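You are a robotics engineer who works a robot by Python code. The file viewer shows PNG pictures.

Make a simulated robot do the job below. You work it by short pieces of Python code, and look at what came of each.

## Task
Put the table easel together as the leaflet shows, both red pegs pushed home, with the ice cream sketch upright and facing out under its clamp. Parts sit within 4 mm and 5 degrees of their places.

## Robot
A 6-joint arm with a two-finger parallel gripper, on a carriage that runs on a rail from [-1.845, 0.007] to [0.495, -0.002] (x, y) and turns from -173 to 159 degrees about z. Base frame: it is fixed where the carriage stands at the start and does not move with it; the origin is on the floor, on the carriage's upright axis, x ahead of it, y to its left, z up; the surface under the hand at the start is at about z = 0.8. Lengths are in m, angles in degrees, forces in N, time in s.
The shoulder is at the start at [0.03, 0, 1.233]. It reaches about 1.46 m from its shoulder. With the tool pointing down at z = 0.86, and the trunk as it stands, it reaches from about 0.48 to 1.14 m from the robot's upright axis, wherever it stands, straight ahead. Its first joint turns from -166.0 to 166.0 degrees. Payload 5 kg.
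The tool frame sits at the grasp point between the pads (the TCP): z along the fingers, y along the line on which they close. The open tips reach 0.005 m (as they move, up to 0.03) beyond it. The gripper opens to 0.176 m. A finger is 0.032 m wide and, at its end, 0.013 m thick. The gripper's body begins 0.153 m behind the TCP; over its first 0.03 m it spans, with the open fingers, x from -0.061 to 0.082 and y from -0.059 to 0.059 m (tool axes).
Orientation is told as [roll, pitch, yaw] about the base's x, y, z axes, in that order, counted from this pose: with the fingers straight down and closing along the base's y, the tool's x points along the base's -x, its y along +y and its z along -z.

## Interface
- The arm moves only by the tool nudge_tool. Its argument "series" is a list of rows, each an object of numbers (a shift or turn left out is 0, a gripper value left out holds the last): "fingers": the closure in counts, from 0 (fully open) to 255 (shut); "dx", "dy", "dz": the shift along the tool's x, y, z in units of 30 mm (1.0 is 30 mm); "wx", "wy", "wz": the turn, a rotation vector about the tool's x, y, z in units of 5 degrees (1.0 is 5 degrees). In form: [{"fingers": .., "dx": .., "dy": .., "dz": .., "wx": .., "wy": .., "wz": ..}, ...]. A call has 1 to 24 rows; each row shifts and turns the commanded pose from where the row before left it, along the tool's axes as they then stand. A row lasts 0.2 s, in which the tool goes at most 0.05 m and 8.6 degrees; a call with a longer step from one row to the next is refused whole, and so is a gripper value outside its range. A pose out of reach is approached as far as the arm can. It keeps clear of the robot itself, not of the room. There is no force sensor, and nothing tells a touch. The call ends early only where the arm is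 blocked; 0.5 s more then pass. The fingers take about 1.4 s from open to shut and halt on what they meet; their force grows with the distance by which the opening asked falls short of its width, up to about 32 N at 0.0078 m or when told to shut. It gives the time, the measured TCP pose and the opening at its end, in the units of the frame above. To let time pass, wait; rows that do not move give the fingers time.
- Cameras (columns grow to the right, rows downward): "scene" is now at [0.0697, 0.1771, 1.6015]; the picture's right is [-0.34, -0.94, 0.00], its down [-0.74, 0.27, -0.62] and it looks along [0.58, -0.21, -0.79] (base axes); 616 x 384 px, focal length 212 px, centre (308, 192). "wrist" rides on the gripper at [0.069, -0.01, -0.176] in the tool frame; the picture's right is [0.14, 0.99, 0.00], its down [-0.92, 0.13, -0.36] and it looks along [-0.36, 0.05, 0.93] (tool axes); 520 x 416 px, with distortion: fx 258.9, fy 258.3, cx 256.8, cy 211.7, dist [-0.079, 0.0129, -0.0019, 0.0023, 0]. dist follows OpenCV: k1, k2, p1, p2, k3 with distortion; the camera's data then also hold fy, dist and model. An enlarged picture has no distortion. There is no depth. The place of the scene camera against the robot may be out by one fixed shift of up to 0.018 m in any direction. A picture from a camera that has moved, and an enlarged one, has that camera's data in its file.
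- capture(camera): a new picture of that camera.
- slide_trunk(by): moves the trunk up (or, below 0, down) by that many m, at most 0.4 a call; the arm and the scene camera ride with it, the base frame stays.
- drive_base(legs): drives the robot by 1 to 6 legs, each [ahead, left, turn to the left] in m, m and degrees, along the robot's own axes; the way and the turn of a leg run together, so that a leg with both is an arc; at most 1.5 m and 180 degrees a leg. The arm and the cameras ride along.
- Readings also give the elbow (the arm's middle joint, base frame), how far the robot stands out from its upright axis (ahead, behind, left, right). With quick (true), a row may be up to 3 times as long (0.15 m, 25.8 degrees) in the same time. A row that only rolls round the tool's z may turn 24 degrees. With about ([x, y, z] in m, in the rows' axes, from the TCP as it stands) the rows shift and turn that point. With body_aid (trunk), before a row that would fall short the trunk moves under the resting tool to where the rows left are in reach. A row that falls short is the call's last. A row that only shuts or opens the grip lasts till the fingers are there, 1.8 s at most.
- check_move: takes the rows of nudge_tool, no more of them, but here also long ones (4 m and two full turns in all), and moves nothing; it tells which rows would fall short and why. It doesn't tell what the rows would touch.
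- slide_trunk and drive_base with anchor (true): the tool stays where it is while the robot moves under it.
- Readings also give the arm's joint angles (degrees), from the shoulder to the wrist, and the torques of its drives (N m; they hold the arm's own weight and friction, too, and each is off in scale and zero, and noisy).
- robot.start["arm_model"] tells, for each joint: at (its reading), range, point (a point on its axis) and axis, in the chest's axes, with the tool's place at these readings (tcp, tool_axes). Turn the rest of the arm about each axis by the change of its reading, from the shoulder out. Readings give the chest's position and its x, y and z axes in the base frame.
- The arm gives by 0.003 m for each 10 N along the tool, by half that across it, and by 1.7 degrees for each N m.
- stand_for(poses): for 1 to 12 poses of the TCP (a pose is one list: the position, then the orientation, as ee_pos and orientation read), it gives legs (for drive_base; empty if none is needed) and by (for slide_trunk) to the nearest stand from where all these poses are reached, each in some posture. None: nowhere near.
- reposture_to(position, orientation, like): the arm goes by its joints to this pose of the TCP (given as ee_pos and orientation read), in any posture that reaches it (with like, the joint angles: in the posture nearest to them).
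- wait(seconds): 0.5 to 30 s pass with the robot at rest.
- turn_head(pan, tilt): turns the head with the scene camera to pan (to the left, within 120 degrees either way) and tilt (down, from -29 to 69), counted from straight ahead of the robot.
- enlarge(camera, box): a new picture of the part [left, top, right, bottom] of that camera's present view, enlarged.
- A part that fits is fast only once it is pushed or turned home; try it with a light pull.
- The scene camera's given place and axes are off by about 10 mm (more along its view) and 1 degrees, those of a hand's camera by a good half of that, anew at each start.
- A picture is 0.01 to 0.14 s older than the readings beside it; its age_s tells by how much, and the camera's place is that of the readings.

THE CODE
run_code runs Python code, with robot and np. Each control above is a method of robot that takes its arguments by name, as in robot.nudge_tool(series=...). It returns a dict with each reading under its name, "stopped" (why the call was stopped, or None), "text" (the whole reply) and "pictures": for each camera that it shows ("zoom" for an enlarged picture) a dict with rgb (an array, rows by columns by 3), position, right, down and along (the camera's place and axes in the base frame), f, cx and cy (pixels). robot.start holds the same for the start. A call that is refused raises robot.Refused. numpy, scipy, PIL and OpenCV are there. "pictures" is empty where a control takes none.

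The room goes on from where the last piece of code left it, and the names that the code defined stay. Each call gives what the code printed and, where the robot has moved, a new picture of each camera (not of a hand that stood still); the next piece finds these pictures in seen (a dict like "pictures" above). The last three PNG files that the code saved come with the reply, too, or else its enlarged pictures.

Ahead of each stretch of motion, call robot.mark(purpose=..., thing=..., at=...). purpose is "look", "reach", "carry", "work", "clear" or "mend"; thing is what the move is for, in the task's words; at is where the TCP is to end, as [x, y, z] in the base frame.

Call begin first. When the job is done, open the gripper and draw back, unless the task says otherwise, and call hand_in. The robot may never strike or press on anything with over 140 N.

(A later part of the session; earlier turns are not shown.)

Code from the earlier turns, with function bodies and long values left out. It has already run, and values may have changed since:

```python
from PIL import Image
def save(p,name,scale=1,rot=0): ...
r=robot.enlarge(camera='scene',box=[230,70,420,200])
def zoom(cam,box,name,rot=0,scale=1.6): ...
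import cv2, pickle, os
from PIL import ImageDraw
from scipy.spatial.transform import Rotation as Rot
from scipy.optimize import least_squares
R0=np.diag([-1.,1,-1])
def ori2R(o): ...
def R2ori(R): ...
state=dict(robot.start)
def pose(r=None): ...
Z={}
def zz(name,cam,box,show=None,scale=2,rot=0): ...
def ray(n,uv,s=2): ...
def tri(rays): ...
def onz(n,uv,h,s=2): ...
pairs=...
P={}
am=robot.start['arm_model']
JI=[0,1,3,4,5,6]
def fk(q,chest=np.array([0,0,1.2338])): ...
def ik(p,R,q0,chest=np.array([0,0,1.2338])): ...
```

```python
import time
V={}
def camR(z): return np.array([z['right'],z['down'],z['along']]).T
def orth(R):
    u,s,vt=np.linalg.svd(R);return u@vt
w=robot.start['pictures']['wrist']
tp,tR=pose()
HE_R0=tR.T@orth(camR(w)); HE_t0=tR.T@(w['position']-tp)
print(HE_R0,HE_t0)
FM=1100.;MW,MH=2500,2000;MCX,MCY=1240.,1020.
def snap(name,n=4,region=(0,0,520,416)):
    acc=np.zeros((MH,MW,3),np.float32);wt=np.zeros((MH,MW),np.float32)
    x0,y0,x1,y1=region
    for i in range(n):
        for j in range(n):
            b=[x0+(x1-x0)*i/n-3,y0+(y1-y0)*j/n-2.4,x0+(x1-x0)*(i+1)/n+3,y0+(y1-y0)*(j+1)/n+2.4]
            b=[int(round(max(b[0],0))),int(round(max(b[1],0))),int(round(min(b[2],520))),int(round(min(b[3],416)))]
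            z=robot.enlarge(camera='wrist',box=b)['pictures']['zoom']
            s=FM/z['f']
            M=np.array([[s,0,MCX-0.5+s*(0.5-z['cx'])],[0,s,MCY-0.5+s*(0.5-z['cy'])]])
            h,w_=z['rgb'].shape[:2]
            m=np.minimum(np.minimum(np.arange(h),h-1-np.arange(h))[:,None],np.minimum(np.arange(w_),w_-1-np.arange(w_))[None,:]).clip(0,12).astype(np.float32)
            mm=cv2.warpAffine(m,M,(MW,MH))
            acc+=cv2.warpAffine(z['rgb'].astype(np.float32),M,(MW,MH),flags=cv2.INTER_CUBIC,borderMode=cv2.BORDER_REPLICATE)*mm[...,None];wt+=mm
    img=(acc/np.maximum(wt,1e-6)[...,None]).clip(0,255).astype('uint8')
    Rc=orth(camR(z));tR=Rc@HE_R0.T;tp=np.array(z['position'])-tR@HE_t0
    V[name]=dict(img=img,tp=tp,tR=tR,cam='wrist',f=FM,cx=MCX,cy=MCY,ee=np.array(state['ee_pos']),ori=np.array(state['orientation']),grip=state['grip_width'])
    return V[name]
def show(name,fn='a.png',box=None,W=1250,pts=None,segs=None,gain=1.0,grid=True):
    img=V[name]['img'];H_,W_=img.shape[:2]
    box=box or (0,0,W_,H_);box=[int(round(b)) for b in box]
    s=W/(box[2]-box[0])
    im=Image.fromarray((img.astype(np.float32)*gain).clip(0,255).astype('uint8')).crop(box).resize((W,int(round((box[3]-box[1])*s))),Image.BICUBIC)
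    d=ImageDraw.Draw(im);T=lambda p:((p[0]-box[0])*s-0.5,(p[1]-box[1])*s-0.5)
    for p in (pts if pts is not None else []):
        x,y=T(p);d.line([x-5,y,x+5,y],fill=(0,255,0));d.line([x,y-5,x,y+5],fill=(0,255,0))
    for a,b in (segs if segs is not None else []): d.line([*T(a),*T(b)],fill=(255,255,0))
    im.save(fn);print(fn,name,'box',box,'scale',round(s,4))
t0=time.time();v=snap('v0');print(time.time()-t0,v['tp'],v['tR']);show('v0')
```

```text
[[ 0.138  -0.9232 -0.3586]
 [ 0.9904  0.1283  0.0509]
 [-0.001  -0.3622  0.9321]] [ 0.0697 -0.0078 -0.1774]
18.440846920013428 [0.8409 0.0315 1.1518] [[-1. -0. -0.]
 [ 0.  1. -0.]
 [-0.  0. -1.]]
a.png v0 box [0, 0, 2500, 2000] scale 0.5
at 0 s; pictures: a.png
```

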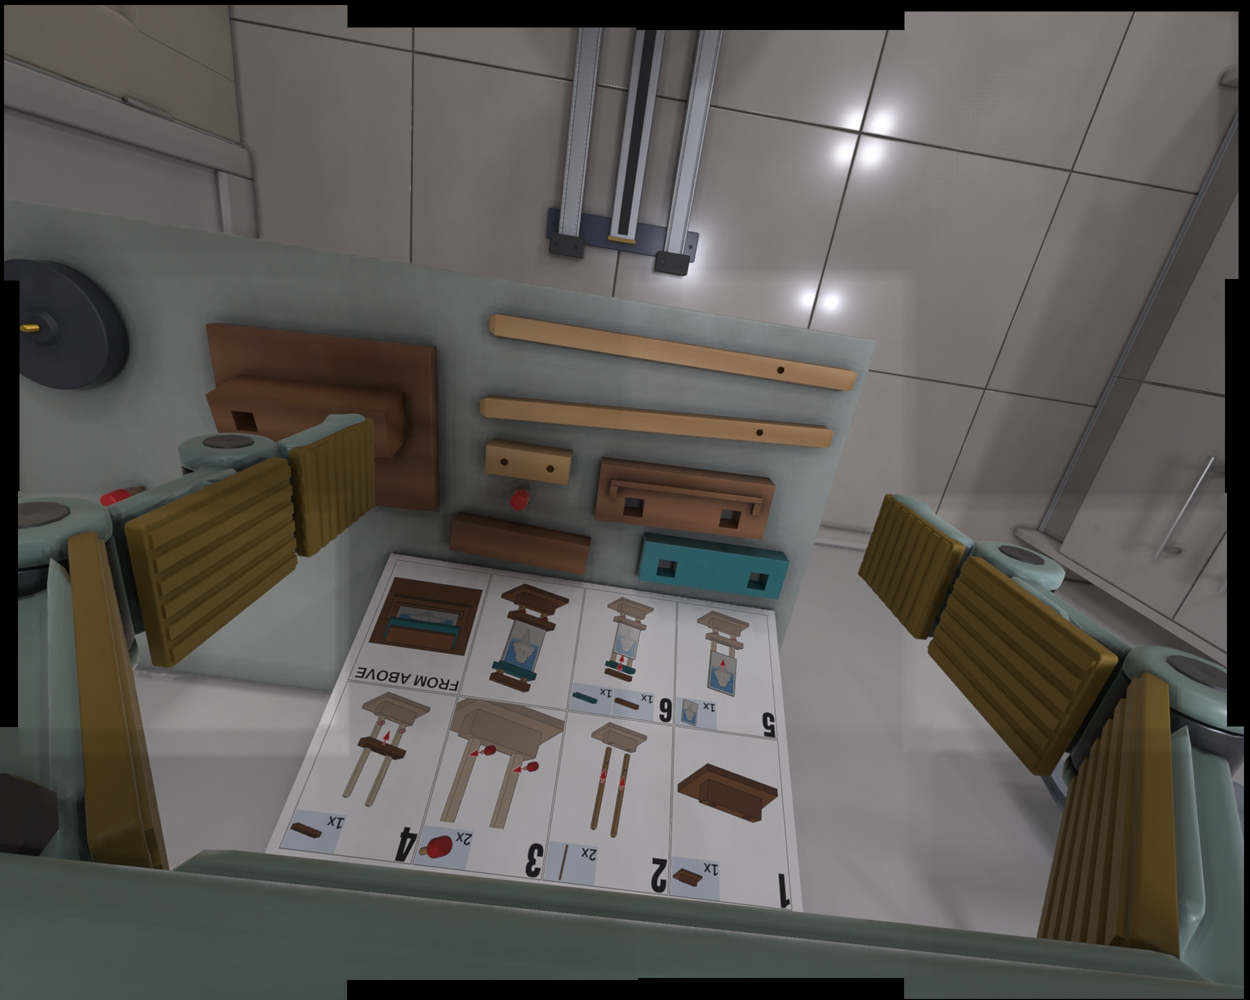

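```python
from scipy.spatial.transform import Slerp, RotationSpline
from scipy.interpolate import PchipInterpolator, CubicSpline
cmd=dict(p=np.array(state['ee_pos'],float),R=ori2R(state['orientation']),g=0)
def Rax(ax,deg): 
    ax=np.array(ax,float);return Rot.from_rotvec(ax/np.linalg.norm(ax)*np.radians(deg)).as_matrix()
def Rt(yaw,tilt):
    "tool tilted so that its z leans to its +x side (tilt>0), then yawed"
    return Rax([0,0,1],yaw)@R0@Rax([0,1,0],tilt)
def plan(wps,v=0.04,w=7.,g=None,grange=(0,1),ease=True,start=None):
    s0=start or cmd
    ps=[s0['p']]+[np.array(a,float) for a,b in wps];Rs=[s0['R']]
    for a,b in wps: Rs.append(Rs[-1] if b is None else b)
    T=[0]
    for i in range(1,len(ps)):
        T.append(T[-1]+max(np.linalg.norm(ps[i]-ps[i-1])/v,np.degrees(Rot.from_matrix(Rs[i]@Rs[i-1].T).magnitude())/w,1e-3))
    pi=PchipInterpolator(T,np.array(ps));sl=Slerp(T,Rot.from_matrix(np.array(Rs)))
    n=max(1,int(np.ceil(T[-1]+(1.0 if ease and T[-1]>1.5 else 0))))
    while True:
        sp=np.ones(n)
        if ease and n>=3: sp[0]=sp[-1]=0.5
        ts=np.cumsum(sp)/sp.sum()*T[-1]
        out=[(pi(t),sl(min(t,T[-1])).as_matrix()) for t in ts]
        pp=np.array([ps[0]]+[o[0] for o in out])
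        if np.linalg.norm(np.diff(pp,axis=0),axis=1).max()<0.049: break
        n+=1
    rows=[];p,R=ps[0],Rs[0]
    for k,(p2,R2) in enumerate(out):
        d=R.T@(p2-p)/0.03;wv=np.degrees(Rot.from_matrix(R.T@R2).as_rotvec())/5
        row=dict(dx=d[0],dy=d[1],dz=d[2],wx=wv[0],wy=wv[1],wz=wv[2])
        row={a:round(float(b),5) for a,b in row.items()}
        if g is not None:
            fr=np.clip(((k+1)/n-grange[0])/(grange[1]-grange[0]),0,1);row['fingers']=int(round(s0['g']+(g-s0['g'])*fr))
        rows.append(row);p,R=p2,R2
    return rows,out
LOG=[]
def report(r):
    global state
    state=r;p,R=pose(r);LOG.append({k:v for k,v in r.items() if k not in('pictures','text')})
    print('t',r['time_s'],'stopped',r['stopped'],'pos',p,'ori',r['orientation'],'grip',r['grip_width'])
    print('  err mm',(p-cmd['p'])*1000,'deg',np.degrees(Rot.from_matrix(R@cmd['R'].T).as_rotvec()).round(2),'q',r['joint angles'],'tq',r['joint torques'],'chest',r['chest position'])
def run(rows,out,g=None):
    for i in range(0,len(rows),24):
        r=robot.nudge_tool(series=rows[i:i+24])
        j=min(i+24,len(rows))-1
        cmd['p'],cmd['R']=np.array(out[j][0]),out[j][1]
        for row in rows[i:i+24]:
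            if 'fingers' in row: cmd['g']=row['fingers']
        report(r)
        if r['stopped']: print(r['text']);break
    return r
def go(wps,**k):
    rows,out=plan(wps,**k);return run(rows,out)
def grip(g):
    r=robot.nudge_tool(series=[dict(fingers=g)]);cmd['g']=g;report(r);return r
def chk(wps,**k):
    rows,out=plan(wps,**k);q=state['joint angles']
    for p,R in out[::2]+[out[-1]]:
        q,e=ik(p,R,q);print(p,q.round(0),round(e,3))
    print(len(rows),robot.check_move(series=rows[:24])['text'])
print(Rt(-90,30))
chk([((0.83,0.035,1.10),Rt(-35,6)),((0.82,0.03,1.02),Rt(-68,18)),((0.81,0.045,0.90),Rt(-90,30))])
robot.mark(purpose='reach',thing='first upright',at=[0.81,0.08,0.83])
r=go([((0.83,0.035,1.10),Rt(-35,6))],g=110)
print(r['text'])
snap('v1');show('v1')
```

```text
[[-0.     1.    -0.   ]
 [ 0.866  0.     0.5  ]
 [ 0.5    0.    -0.866]]
[0.8398 0.0322 1.1481] [-2. 36.  0. 92.  0. 53.  5.] 0.0
[0.8356 0.0342 1.1302] [-2. 37.  0. 92.  2. 53. 18.] 0.0
[0.8314 0.0349 1.1083] [-1. 39.  0. 92.  4. 54. 29.] 0.0
[0.8275 0.0342 1.0837] [ 0. 41.  0. 92.  8. 54. 38.] 0.0
[0.8238 0.0315 1.0545] [ 3. 43.  0. 93. 14. 53. 44.] 0.0
[0.8196 0.03   1.0163] [ 5. 45.  0. 95. 22. 51. 49.] 0.0
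[0.8144 0.0363 0.9569] [ 7. 49.  0. 99. 35. 46. 46.] 0.0
[0.81  0.045 0.9  ] [  9.  53.   0. 101.  48.  42.  40.] 0.0
[0.81  0.045 0.9  ] [  9.  53.   0. 101.  48.  42.  40.] 0.0
15 every row is in reach
t 1.9 stopped None pos [0.831  0.0356 1.0986] ori [-0.2, 6.0, -35.1] grip 0.1004
  err mm [ 1.   0.6 -1.4] deg [-0.16  0.11 -0.08] q [-1.2, 39.3, 0.0, 91.9, 4.2, 53.8, 33.6] tq [-2.28, -87.32, -4.64, -18.23, 0.72, 0.88, 0.1] chest [0.0003, 0.0001, 1.2338]
time_s: 1.9
ee_pos: [0.831, 0.0356, 1.0986]
orientation: [-0.2, 6.0, -35.1]
grip_width: 0.1004
joint angles: [-1.2, 39.3, 0.0, 91.9, 4.2, 53.8, 33.6]
joint torques: [-2.28, -87.32, -4.64, -18.23, 0.72, 0.88, 0.1]
elbow: [0.4753, 0.0084, 1.7101]
joints allow a turn about the tool's z of: [140.0, -200.0]
trunk travel left (down, up): [-0.2, 0.15]
robot x, y, heading: [0.0035, 0.0, 0.1]
stands out: [0.917, 2.076, 0.346, 0.247]
chest position: [0.0003, 0.0001, 1.2338]
chest axes: [[1.0, 0.0, 0.0001], [0.0, 1.0, 0.0], [-0.0001, 0.0, 1.0]]
head pan, tilt: [-20.1, 51.9]
a.png v1 box [0, 0, 2500, 2000] scale 0.5
at 2 s; pictures: scene, wrist, a.png
```

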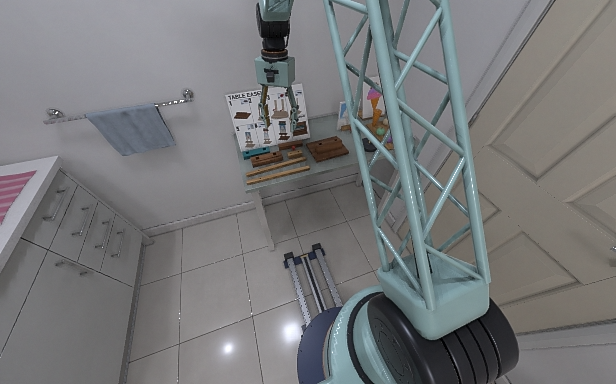

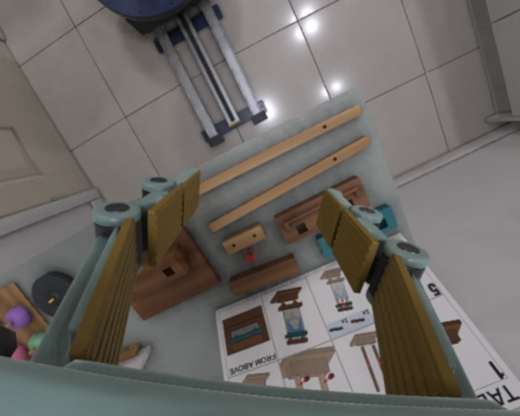

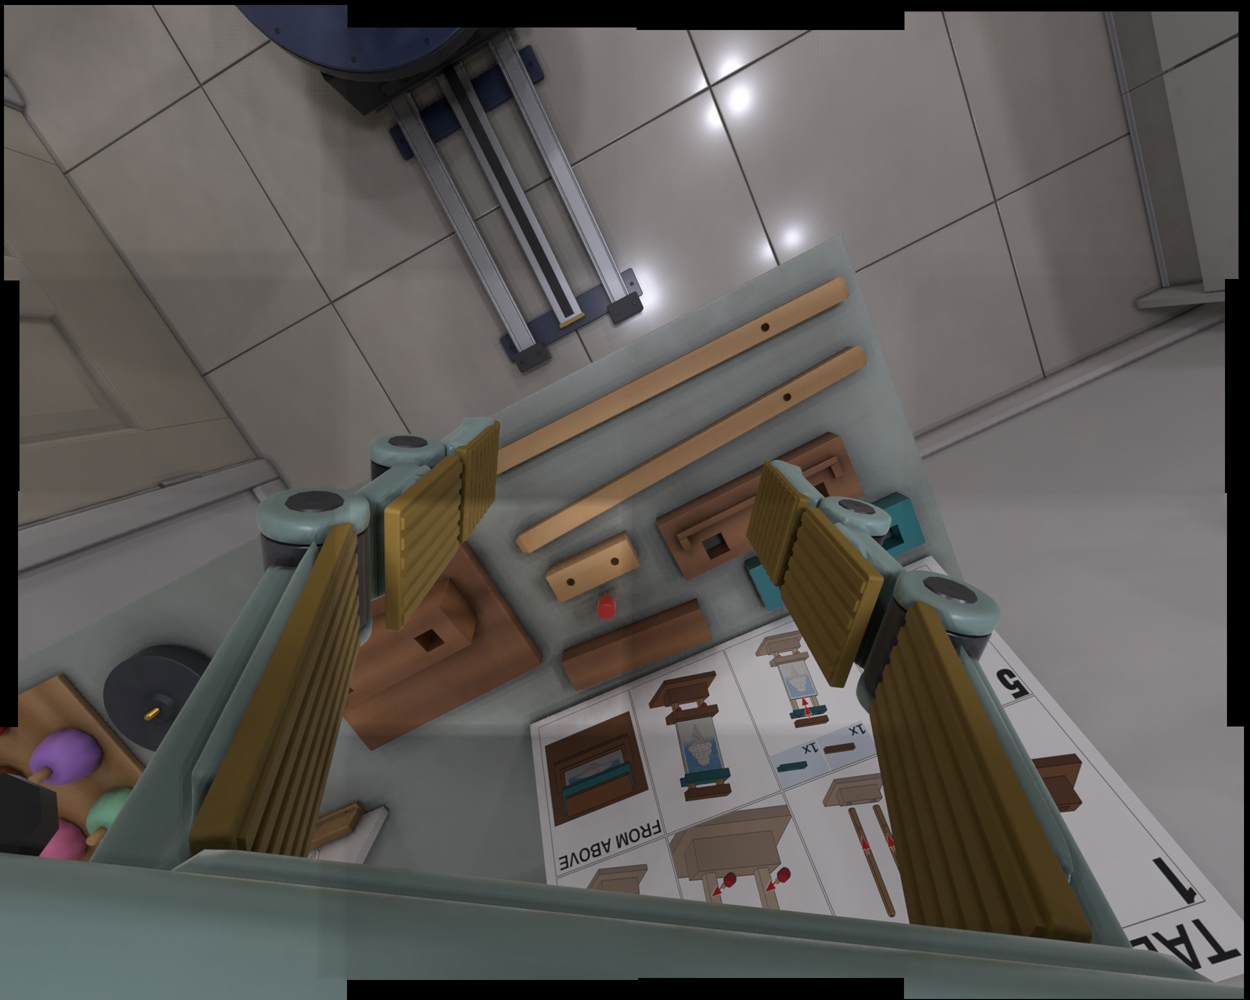

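```python
r=go([((0.82,0.03,1.04),Rt(-66,11))],g=150)
snap('v2');show('v2')
```

```text
t 3.6 stopped None pos [0.8216 0.0302 1.0405] ori [-0.1, 11.0, -65.9] grip 0.0721
  err mm [1.6 0.2 0.5] deg [-0.04  0.09  0.12] q [2.0, 42.0, 0.0, 95.8, 13.4, 47.9, 54.4] tq [-1.95, -87.52, -2.17, -17.85, 0.81, 0.56, 0.08] chest [0.0001, 0.0001, 1.2338]
a.png v2 box [0, 0, 2500, 2000] scale 0.5
at 4 s; pictures: scene, wrist, a.png
```

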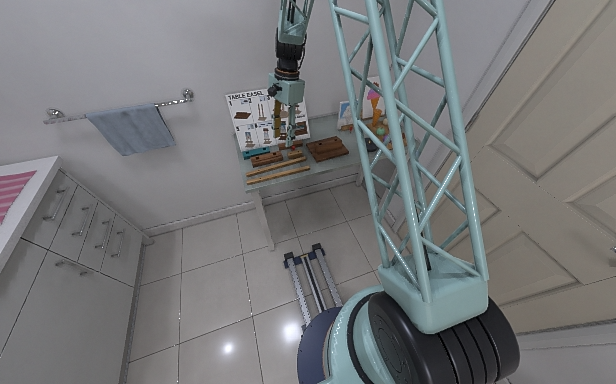

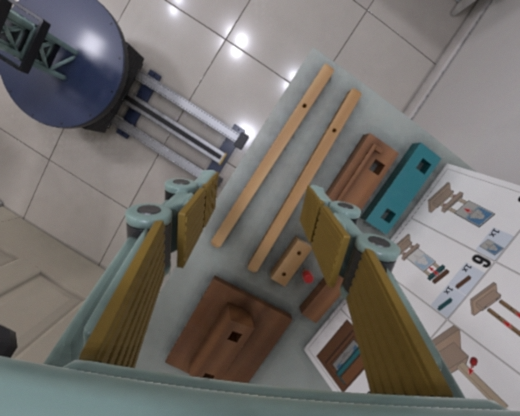

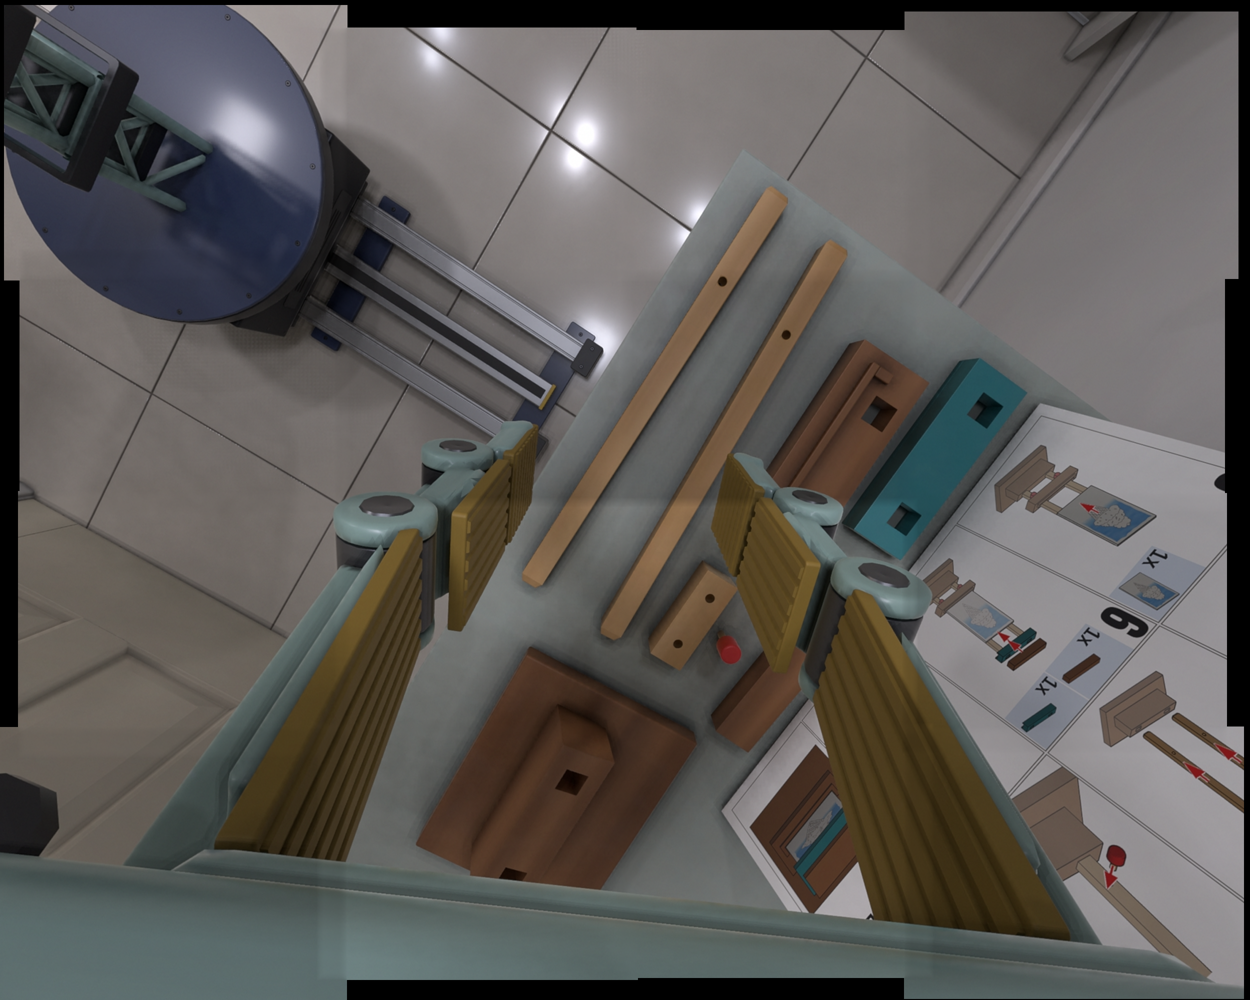

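```python
r=go([((0.812,0.035,0.92),Rt(-90,30))],g=190)
snap('v3');show('v3')
```

```text
t 5.2 stopped None pos [0.8116 0.034  0.92  ] ori [-0.2, 29.9, -90.0] grip 0.0451
  err mm [-0.4 -1.   0. ] deg [-0.1   0.17  0.1 ] q [9.5, 51.3, 0.0, 100.9, 45.7, 43.4, 42.3] tq [-1.95, -92.49, -3.03, -13.19, 1.28, 1.33, -0.05] chest [0.0003, 0.0001, 1.2338]
a.png v3 box [0, 0, 2500, 2000] scale 0.5
at 5 s; pictures: scene, wrist, a.png
```

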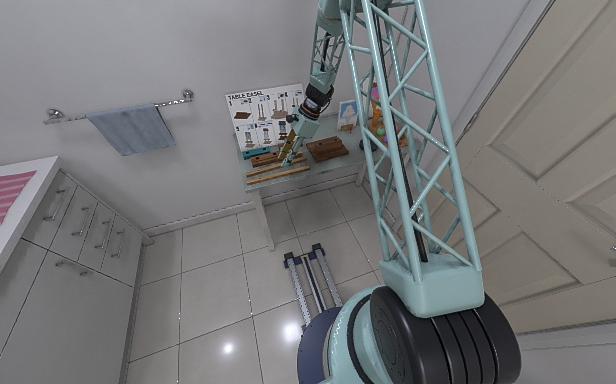

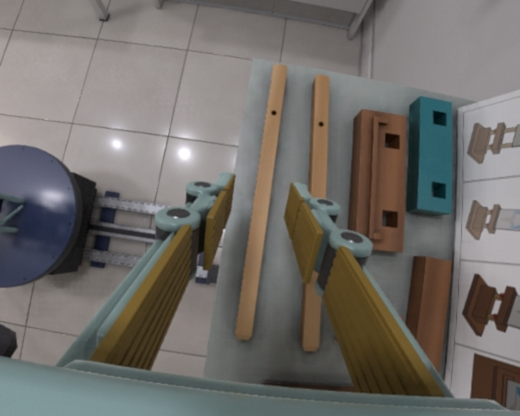

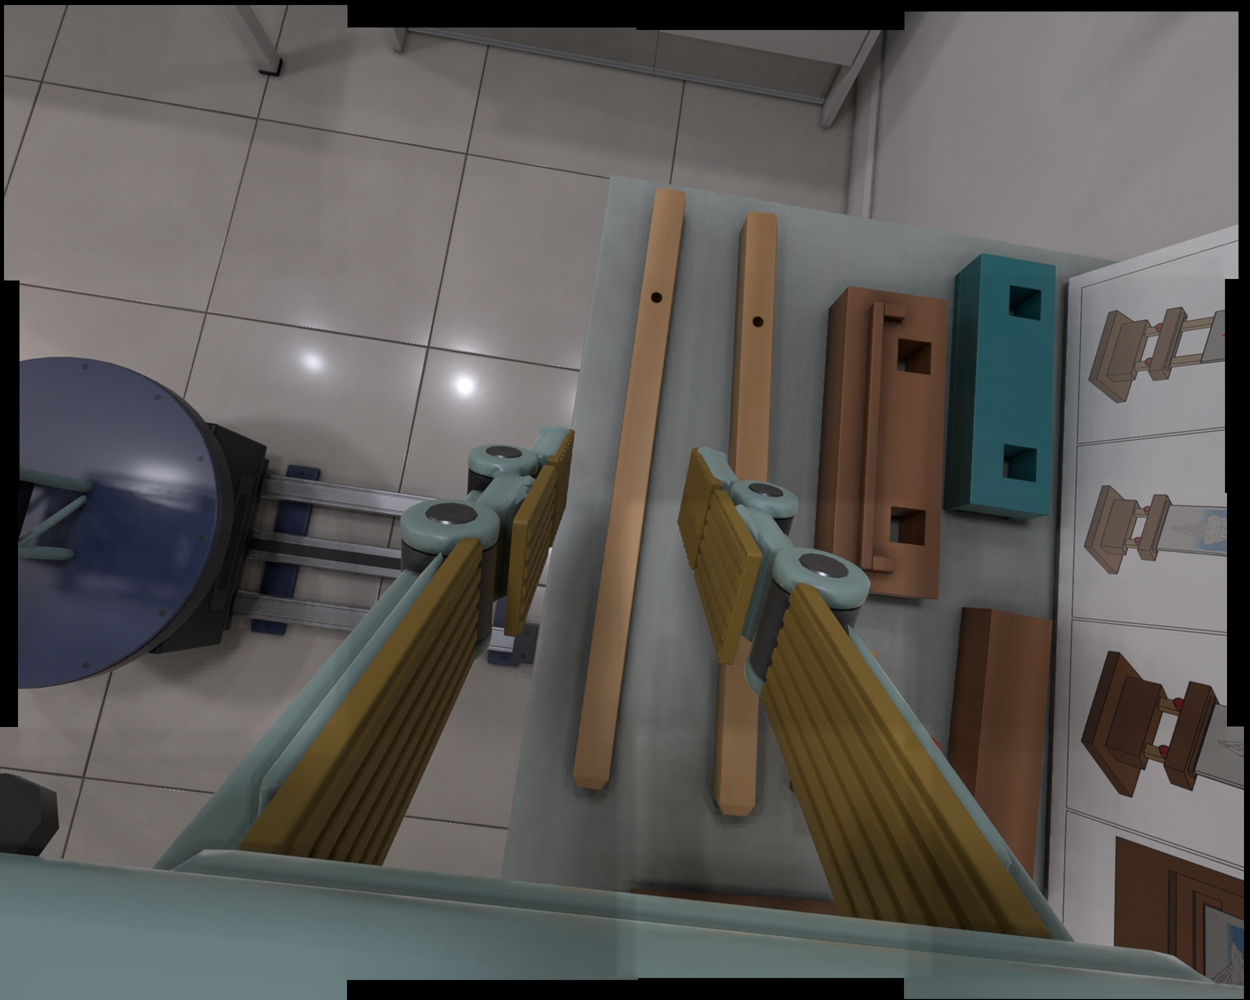

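```python
HE=dict(R=HE_R0.copy(),t=HE_t0.copy(),fs=1.0)
def campose(n):
    v=V[n]
    if v['cam']!='wrist': return v['C'],v['Rc']
    tp=v.get('tp2',v['tp']);tR=v.get('tR2',v['tR'])
    return tp+tR@HE['t'],tR@HE['R']
def proj(n,X):
    C,Rc=campose(n);v=V[n];x=(np.atleast_2d(X)-C)@Rc
    return np.c_[v['cx']+v['f']*x[:,0]/x[:,2],v['cy']+v['f']*x[:,1]/x[:,2]]
def vray(n,uv):
    C,Rc=campose(n);v=V[n];d=Rc@np.array([(uv[0]-v['cx'])/v['f'],(uv[1]-v['cy'])/v['f'],1]);return C,d/np.linalg.norm(d)
def vz(n,uv,h):
    o,d=vray(n,uv);return o+d*(h-o[2])/d[2]
def vtri(obs):
    p,e=tri([vray(n,uv) for n,uv in obs.items()]);return p,e
sift=cv2.SIFT_create(nfeatures=6000,contrastThreshold=0.012)
def feats(n):
    if 'kp' not in V[n]:
        g=cv2.cvtColor(V[n]['img'],cv2.COLOR_RGB2GRAY)
        m=cv2.erode((V[n]['img'].max(2)>0).astype('uint8'),np.ones((15,15),np.uint8))
        k,d=sift.detectAndCompute(g,m);V[n]['kp']=np.array([x.pt for x in k])+0.25;V[n]['de']=d;V[n]['ks']=np.array([x.size for x in k])
    return V[n]['kp'],V[n]['de']
def match(a,b,tol=0.02):
    ka,da=feats(a);kb,db=feats(b)
    ms=cv2.BFMatcher().knnMatch(da,db,k=2);out=[]
    for m,m2 in ms:
        if m.distance<0.75*m2.distance and V[a]['ks'][m.queryIdx]<25:
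            p,e=vtri({a:ka[m.queryIdx],b:kb[m.trainIdx]})
            d=np.linalg.norm(p-campose(a)[0])
            if e/d<tol and -0.1<p[2]<1.15 and np.linalg.norm(ka[m.queryIdx]-kb[m.trainIdx])>60 and d>0.25: out.append((ka[m.queryIdx],kb[m.trainIdx],p))
    return out
names=['v0','v1','v2','v3'];MM={}
for i,a in enumerate(names):
    for b in names[i+1:]:
        MM[a,b]=match(a,b);print(a,b,len(MM[a,b]),sum(m[2][2]<0.3 for m in MM[a,b]))
```

```text
v0 v1 474 26
v0 v2 188 2
v0 v3 60 22
v1 v2 286 19
v1 v3 72 29
v2 v3 121 56
at 5 s; pictures: none, as the robot has not moved
```

```python
def blob(n,uv,r=16,dark=True):
    g=cv2.cvtColor(V[n]['img'],cv2.COLOR_RGB2GRAY).astype(float)
    x,y=int(uv[0]),int(uv[1]);p=g[y-r:y+r+1,x-r:x+r+1]
    lo,hi=np.percentile(p,4),np.percentile(p,70);w=((hi-p)/(hi-lo)).clip(0,1);w[w<0.3]=0;w[w>0.7]=1
    nn,lab=cv2.connectedComponents((w>0).astype('uint8'));w=w*(lab==lab[r,r])
    yy,xx=np.mgrid[-r:r+1,-r:r+1]
    return np.array([x+0.5+(xx*w).sum()/w.sum(),y+0.5+(yy*w).sum()/w.sum()])
TR={}
for k,o in {'h1':dict(v0=(780,370),v1=(765,327),v2=(722,281),v3=(656,297)),'h2':dict(v0=(759,432),v1=(787,397),v2=(786,334),v3=(757,321)),
 'bl':dict(v0=(550,468),v1=(614,561),v2=(710,598)),'br':dict(v0=(504,462),v1=(570,582),v2=(678,644))}.items():
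    TR[k]={n:blob(n,np.array(uv)*2) for n,uv in o.items()};print(k,vtri(TR[k]))
def calib(names,sp=0.0004,sr=0.06,verbose=True,nmax=60,extra=None):
    rng=np.random.default_rng(0);pr=[]
    for (a,b),ms in MM.items():
        if a in names and b in names and len(ms):
            idx=rng.permutation(len(ms))[:nmax*3]
            pr.append((a,b,np.array([ms[i][0] for i in idx]),np.array([ms[i][1] for i in idx]),min(1,np.sqrt(nmax/len(idx)))))
    def setx(x):
        HE['t']=HE_t0+x[:3]*1e-3;HE['R']=HE_R0@Rot.from_rotvec(np.radians(x[3:6])).as_matrix()
        for i,n in enumerate(names):
            y=x[6+6*i:12+6*i];V[n]['tp2']=V[n]['tp']+y[:3]*1e-3;V[n]['tR2']=Rot.from_rotvec(np.radians(y[3:])).as_matrix()@V[n]['tR']
    def rays(n,k):
        C,Rc=campose(n);v=V[n];d=np.c_[(k[:,0]-v['cx'])/v['f'],(k[:,1]-v['cy'])/v['f'],np.ones(len(k))]@Rc.T
        return C,d/np.linalg.norm(d,axis=1)[:,None]
    def rob(r,c=1.0): return np.sign(r)*c*np.sqrt(np.log1p((r/c)**2))
    def f(x,c=1.0,parts=False):
        setx(x);o=[]
        for a,b,ka,kb,w in pr:
            Ca,da=rays(a,ka);Cb,db=rays(b,kb);t=(Cb-Ca)/np.linalg.norm(Cb-Ca)
            na=np.cross(t,da);nb=np.cross(t,db)
            e=(na*db).sum(1)/np.sqrt((na**2).sum(1)+(nb**2).sum(1))*FM
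            o.append(e if parts else w*rob(e/0.7,c))
        if parts: return o
        for k,ob in TR.items():
            ob={n:uv for n,uv in ob.items() if n in names}
            if len(ob)<2: continue
            p,_=vtri(ob)
            for n,uv in ob.items(): o.append(rob((proj(n,p)[0]-uv)/0.6,3*c))
        o.append(x[:3]/5);o.append(x[3:6]/0.6)
        y=x[6:].reshape(-1,6);o.append((y[:,:3]/(sp*1e3)).ravel());o.append((y[:,3:]/sr).ravel())
        if extra: o.append(extra())
        return np.concatenate(o)
    x=np.zeros(6+6*len(names))
    for c in (10,3,1): 
        s=least_squares(f,x,args=(c,),diff_step=None,x_scale=np.tile([1,1,1,.1,.1,.1],len(names)+1),max_nfev=30);x=s.x
    setx(x);cov=np.linalg.inv(s.jac.T@s.jac)
    if verbose:
        print('HE',x[:6].round(2),'sd',np.sqrt(np.diag(cov))[:6].round(2),HE['t'])
        for i,n in enumerate(names): print(n,x[6+6*i:12+6*i].round(2))
        print([round(float(np.median(abs(e))),2) for e in f(x,parts=True)])
    return x
x=calib(names)
for k in TR: print(k,vtri(TR[k]))
```

```text
h1 (array([0.8199, 0.1807, 0.8096]), np.float64(0.006260646413484057))
h2 (array([0.8788, 0.1726, 0.8164]), np.float64(0.00643693319900731))
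bl (array([ 0.9328, -0.0181,  0.8386]), np.float64(0.004604308264502617))
br (array([ 0.9342, -0.0624,  0.8325]), np.float64(0.0045567823626975834))
HE [-1.84 -1.5  -1.38 -0.44 -0.4  -0.57] sd [0.74 0.75 2.27 0.1  0.07 0.31] [ 0.0679 -0.0093 -0.1788]
v0 [ 0.27 -0.2   0.26 -0.03 -0.04 -0.02]
v1 [-0.41  0.52 -0.52  0.06  0.03 -0.01]
v2 [ 0.23 -0.3   0.21  0.01  0.02  0.02]
v3 [-0.09 -0.02  0.04 -0.03 -0.01  0.  ]
[0.13, 0.32, 0.56, 0.19, 0.55, 0.37]
h1 (array([0.8191, 0.1718, 0.8164]), np.float64(8.218251693585697e-05))
h2 (array([0.8786, 0.1667, 0.8164]), np.float64(8.548552778297692e-05))
bl (array([ 0.9403, -0.026 ,  0.8271]), np.float64(7.264010843657403e-05))
br (array([ 0.9403, -0.0704,  0.8265]), np.float64(7.472679537590102e-05))
at 5 s; pictures: none, as the robot has not moved
```

```python
show('v3','a.png',(1000,800,1500,1150),gain=1.5)
show('v3','b.png',(1260,340,1620,700),W=900,gain=1.3)
show('v3','c.png',(1110,1440,1560,1680),W=1125,gain=1.3)
```

```text
a.png v3 box [1000, 800, 1500, 1150] scale 2.5
b.png v3 box [1260, 340, 1620, 700] scale 2.5
c.png v3 box [1110, 1440, 1560, 1680] scale 2.5
at 5 s; pictures: a.png, b.png, c.png
```

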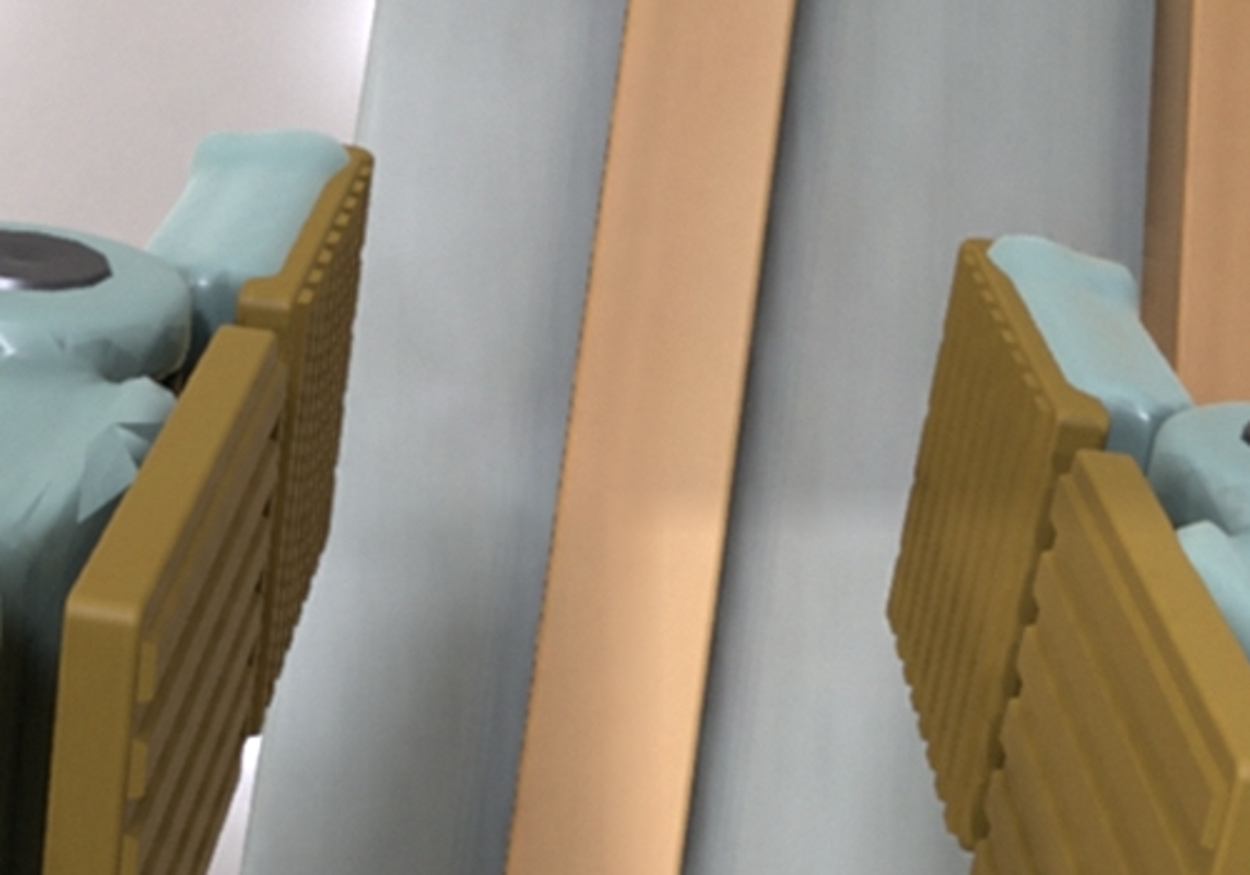

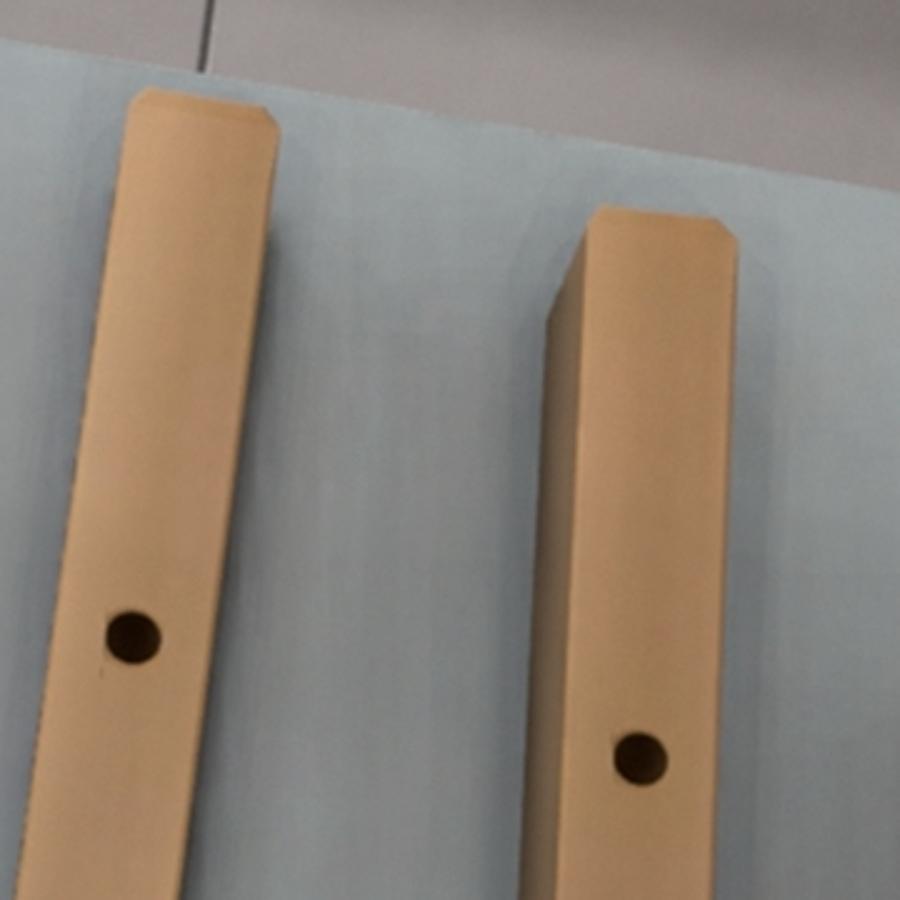

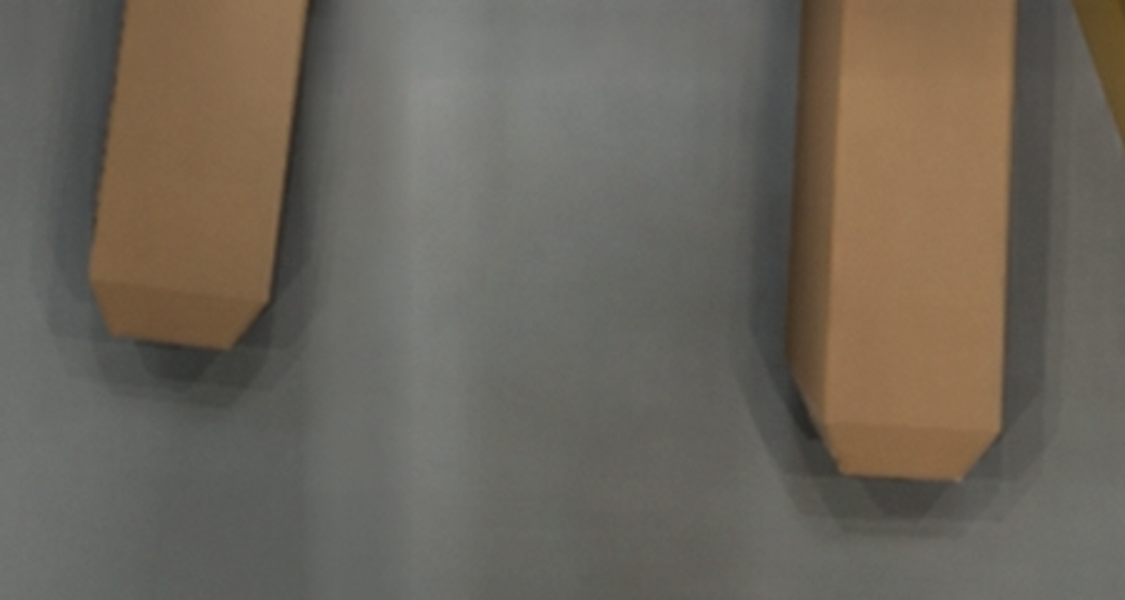

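```python
def px(box,s,uv): return np.array([box[0]+uv[0]/s,box[1]+uv[1]/s])
def tray(uv):
    d=HE['R']@np.array([(uv[0]-MCX)/FM,(uv[1]-MCY)/FM,1]);return HE['t'],d/np.linalg.norm(d)
def tplane(uv,ax,val):
    o,d=tray(uv);return o+d*(val-o[ax])/d[ax]
b=(1000,800)
for k,uv in dict(Ltip=(373,150),Rtip=(962,240),Lroot=(293,312),Rroot=(1055,418)).items(): print(k,tplane(px(b,2.5,uv),0,0.0145),tplane(px(b,2.5,uv),0,0.016))
print('Rtipfar',tplane(px(b,2.5,(887,612)),0,-0.0145),tplane(px(b,2.5,(887,612)),1,0.0226))
for k,uv in dict(Rtip=(962,240),Rroot=(1055,418),Rrootfar=(958,845)).items(): print(k,tplane(px(b,2.5,uv),1,0.0226))
h=0.8164
for k,(b,uv) in dict(u1lo_l=((1260,340),(129,106)),u1lo_r=((1260,340),(280,129)),u2lo_l=((1260,340),(587,224)),u2lo_r=((1260,340),(738,240)),u1hi_l=((1110,1440),(90,279)),u1hi_r=((1110,1440),(270,298)),u2hi_l=((1110,1440),(825,422)),u2hi_r=((1110,1440),(1001,430))).items(): print(k,vz('v3',px(b,2.5,uv),h))
for k,(b,uv) in dict(u1lo_l=((1260,340),(146,88)),u1lo_r=((1260,340),(264,106)),u1hi_l=((1110,1440),(111,336)),u1hi_r=((1110,1440),(230,349))).items(): print(k,vz('v3',px(b,2.5,uv),h-0.0025))
print('hole',vz('v3',px((1260,340),2.5,(105,637)),h),vz('v3',px((1260,340),2.5,(161,639)),h))
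print('table corner',vtri(dict(v0=(1752,682),v1=(1682,470),v2=(1486,299),v3=(1221,352))))
show('v0','a.png',(380,620,900,1050),gain=1.8,W=1040)
show('v1','b.png',(660,1060,1120,1520),gain=1.8,W=920)
show('v2','c.png',(810,1270,1410,1800),gain=1.8,W=1200)
```

```text
Ltip [ 0.0145 -0.0217  0.0352] [ 0.016  -0.0213  0.0292]
Rtip [0.0145 0.0256 0.0338] [0.016  0.0246 0.0278]
Lroot [ 0.0145 -0.0229 -0.0098] [ 0.016  -0.0225 -0.0146]
Rroot [ 0.0145  0.0268 -0.0093] [ 0.016   0.0258 -0.0141]
Rtipfar [-0.0145  0.0242  0.0252] [-0.0106  0.0226  0.0156]
Rtip [0.0191 0.0226 0.0155]
Rroot [ 0.0207  0.0226 -0.029 ]
Rrootfar [-0.0077  0.0226 -0.028 ]
u1lo_l [0.8107 0.2378 0.8164]
u1lo_r [0.8287 0.238  0.8164]
u2lo_l [0.866  0.2322 0.8164]
u2lo_r [0.8841 0.2333 0.8164]
u1hi_l [ 0.8086 -0.0886  0.8164]
u1hi_r [ 0.8268 -0.0884  0.8164]
u2hi_l [ 0.8841 -0.094   0.8164]
u2hi_r [ 0.9021 -0.0928  0.8164]
u1lo_l [0.8125 0.2424 0.8139]
u1lo_r [0.8267 0.2426 0.8139]
u1hi_l [ 0.8115 -0.0946  0.8139]
u1hi_r [ 0.8236 -0.0945  0.8139]
hole [0.8161 0.1714 0.8164] [0.8224 0.1722 0.8164]
table corner (array([0.7823, 0.2578, 0.7979]), np.float64(0.00043572706676639814))
a.png v0 box [380, 620, 900, 1050] scale 2.0
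b.png v1 box [660, 1060, 1120, 1520] scale 2.0
c.png v2 box [810, 1270, 1410, 1800] scale 2.0
at 5 s; pictures: a.png, b.png, c.png
```

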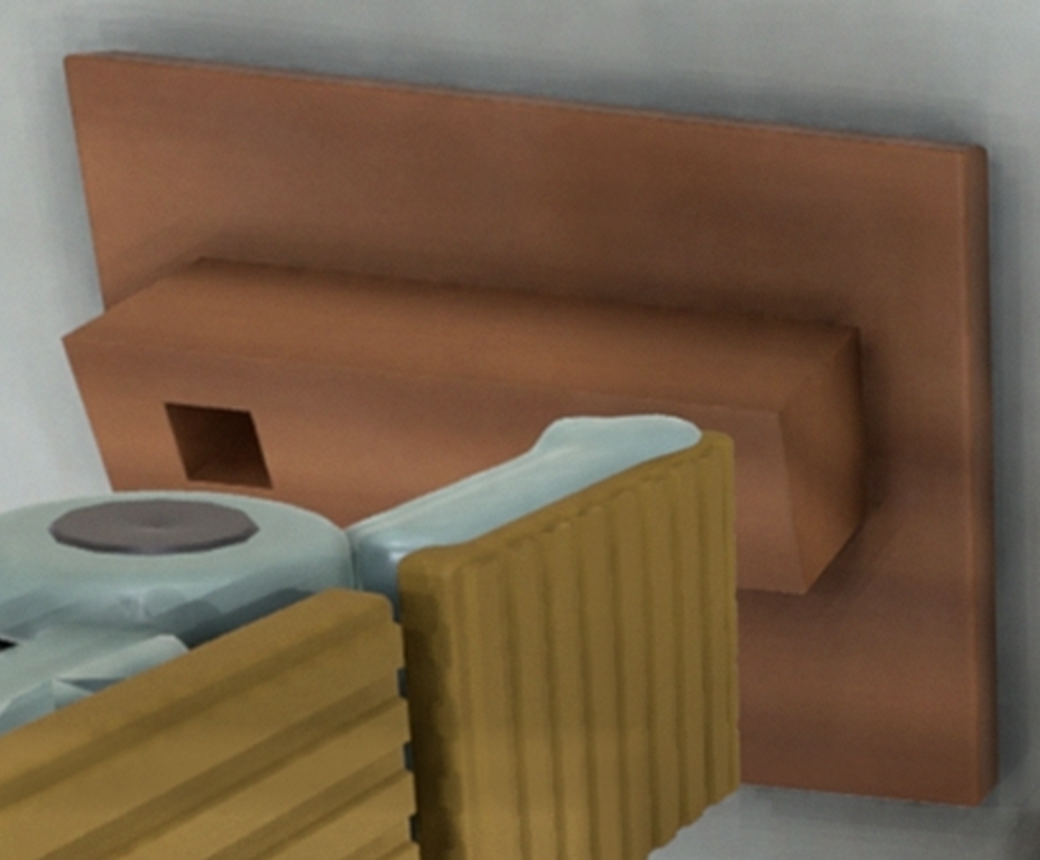

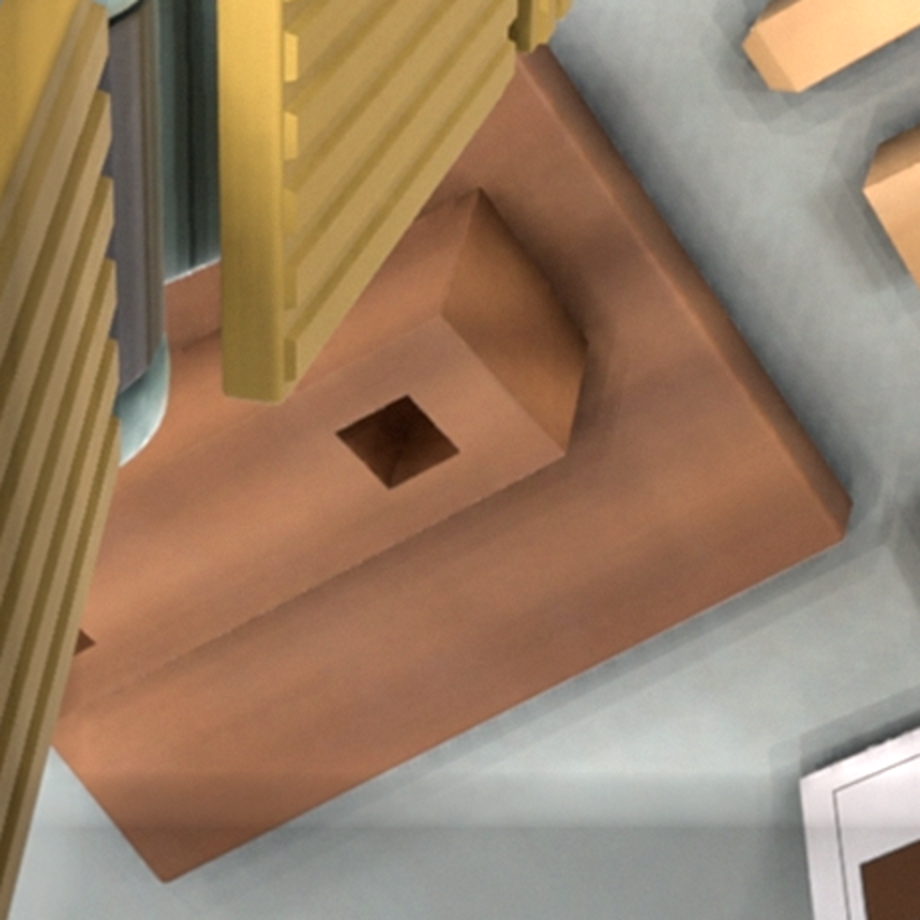

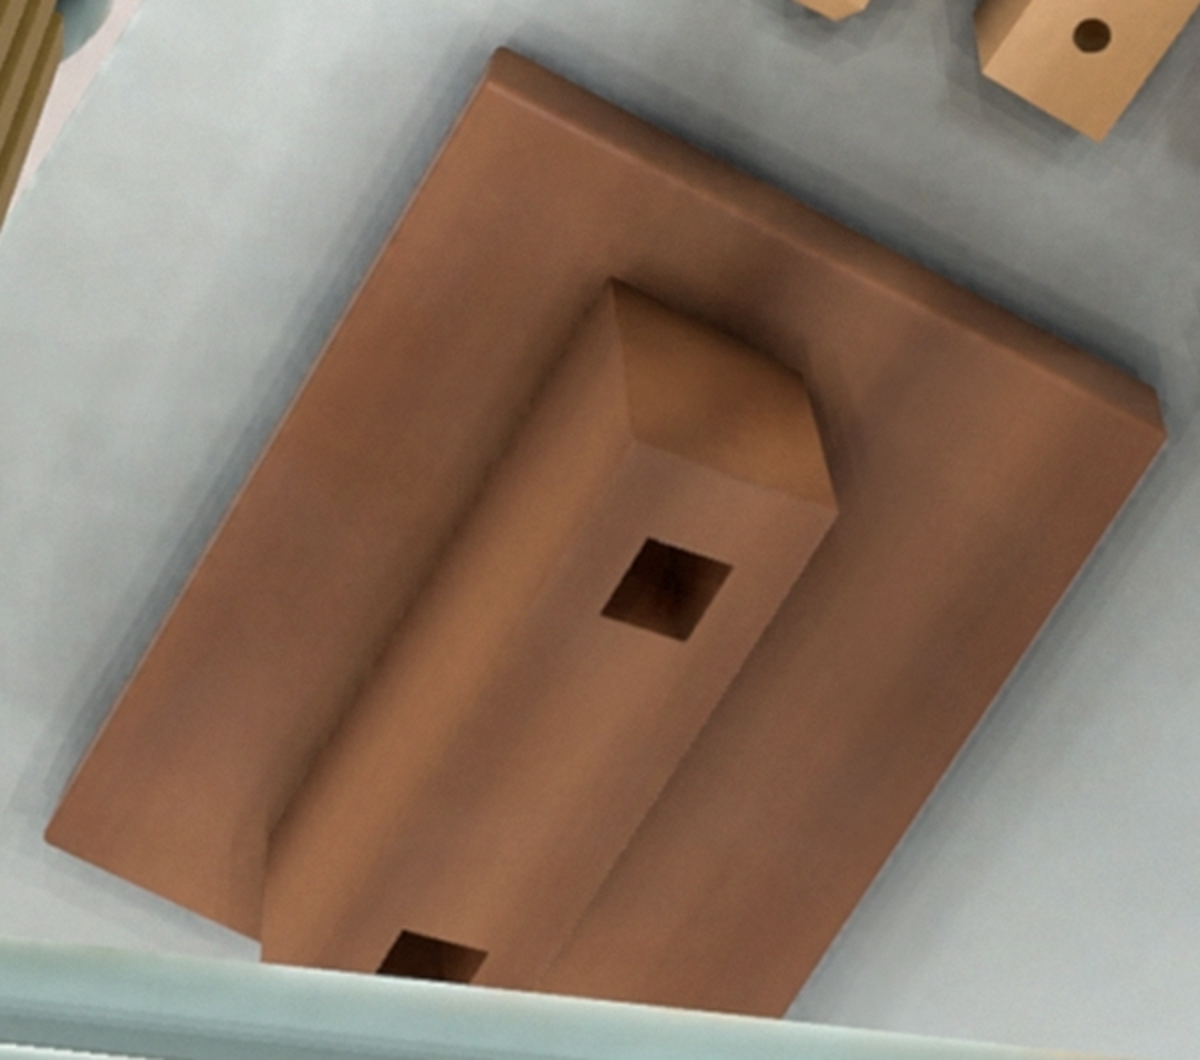

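```python
for n in names: print(n,(V[n]['tp']-V[n]['ee'])*1000,R2ori(V[n]['tR'])-V[n]['ori'])
for l in [robot.start]+LOG:
    p,R,_=fk(l['joint angles'],np.array(l['chest position']));print((p-l['ee_pos'])*1000,R2ori(R)-l['orientation'])
B0=(380,620);B1=(660,1060);B2=(810,1270)
obs={'sL_fl':dict(v1=(409,395),v2=(649,537)),'sL_bl':dict(v1=(460,450),v2=(734,567)),'sL_br':dict(v1=(388,490),v2=(686,643)),'sL_fr':dict(v1=(335,433),v2=(600,613)),
'sR_fl':dict(v0=(250,411),v2=(404,929)),'sR_bl':dict(v0=(273,489),v1=(96,643),v2=(488,953)),
'bk_tfl':dict(v0=(781,412),v1=(441,315),v2=(634,438)),'bk_tbl':dict(v0=(803,594),v1=(566,454),v2=(837,512)),'bk_bfl':dict(v0=(858,329),v1=(479,188),v2=(611,277)),'bk_bbl':dict(v0=(864,520),v1=(586,345),v2=(802,375)),
'pl_bl':dict(v0=(980,804),v1=(843,538),v2=(1167,438)),'pl_fr':dict(v0=(64,57),v2=(43,838)),'pl_fl':dict(v0=(968,148),v2=(489,82))}
BB=dict(v0=B0,v1=B1,v2=B2)
for k,o in obs.items():
    o={n:px(BB[n],2,uv) for n,uv in o.items()};p,e=vtri(o);P[k]=p;print(k,p,round(e*1000,2))
    if k[0]=='s': TR[k]=o
```

```text
v0 [-0. -0.  0.] [0. 0. 0.]
v1 [-0.6855 -0.6806  0.6179] [-0.0628 -0.0737 -0.0836]
v2 [-2.3127  0.4823 -1.1347] [ 0.0385 -0.0223 -0.0083]
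v3 [-0.6414  1.3042 -0.6768] [-0.0613 -0.0318 -0.1388]
[-0.3718  1.1479  0.353 ] [-0.004   0.0942 -0.    ]
[0.0962 0.9822 2.1435] [ 0.0303 -0.0307  0.0619]
[-0.5666 -0.3862  0.7802] [ 0.0983  0.0385 -0.0005]
[1.0687 1.2829 1.0748] [ 0.0136  0.0387 -0.0036]
sL_fl [ 0.9118 -0.1838  0.8647] 0.09
sL_bl [ 0.9287 -0.1821  0.8628] 0.28
sL_br [ 0.9317 -0.2045  0.857 ] 0.13
sL_fr [ 0.9138 -0.2056  0.8597] 0.07
sR_fl [ 0.9161 -0.2817  0.8628] 0.08
sR_bl [ 0.9333 -0.2795  0.861 ] 0.11
bk_tfl [ 0.8979 -0.1658  0.8685] 0.3
bk_tbl [ 0.942  -0.1663  0.856 ] 0.23
bk_bfl [ 0.8888 -0.1679  0.819 ] 0.24
bk_bbl [ 0.9343 -0.1671  0.8173] 0.8
pl_bl [ 1.0013 -0.1352  0.8259] 0.22
pl_fr [ 0.8543 -0.3443  0.8173] 0.23
pl_fl [ 0.845  -0.1422  0.8229] 0.93
at 5 s; pictures: none, as the robot has not moved
```

```python
for n in names: V[n]['Craw']=V[n]['tp']+V[n]['tR']@HE_t0
print(np.mean([V[n]['tR'].T@(V[n]['Craw']-V[n]['ee']) for n in names],0))
HE_t0=np.array([0.0692,-0.0096,-0.1763])
for n in names: V[n]['tpc']=V[n]['Craw']-V[n]['tR']@HE_t0; V[n]['tp']=V[n]['tpc']
b=(1000,800)
def extra():
    L=tplane(px(b,2.5,(373,150)),0,0.016);R_=tplane(px(b,2.5,(962,240)),0,0.016)
    L2=tplane(px(b,2.5,(293,312)),0,0.016);R2=tplane(px(b,2.5,(1055,418)),0,0.016)
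    return np.array([(L[1]+R_[1]+L2[1]+R2[1])/4/0.0004,(L[2]+R_[2]-2*0.029)/2/0.004])
x=calib(names,sp=0.0006,extra=extra);print(extra())
for k in ['h1','h2']: print(k,vtri(TR[k]))
h=vtri(TR['h1'])[0][2]
lo=(vz('v3',px((1260,340),2.5,(129,106)),h)+vz('v3',px((1260,340),2.5,(280,129)),h))/2
hi=(vz('v3',px((1110,1440),2.5,(90,279)),h)+vz('v3',px((1110,1440),2.5,(270,298)),h))/2
print(lo,hi)
```

```text
[ 0.0702 -0.0087 -0.1769]
HE [-1.81 -1.27 -0.72 -0.46 -0.4  -0.61] sd [0.83 0.48 2.24 0.1  0.07 0.3 ] [ 0.0674 -0.0109 -0.177 ]
v0 [ 0.38 -0.23  0.3  -0.03 -0.04 -0.02]
v1 [-0.39  0.59 -0.58  0.05  0.02 -0.01]
v2 [ 0.19 -0.28  0.23  0.02  0.02  0.02]
v3 [-0.18 -0.08  0.05 -0.03 -0.01 -0.  ]
[0.14, 0.31, 0.55, 0.19, 0.54, 0.37]
[-0.0759 -0.2063]
h1 (array([0.8192, 0.1719, 0.816 ]), np.float64(8.310205111307064e-05))
h2 (array([0.8787, 0.1668, 0.816 ]), np.float64(8.326964130317836e-05))
[0.8197 0.2379 0.816 ] [ 0.8179 -0.0883  0.816 ]
at 5 s; pictures: none, as the robot has not moved
```

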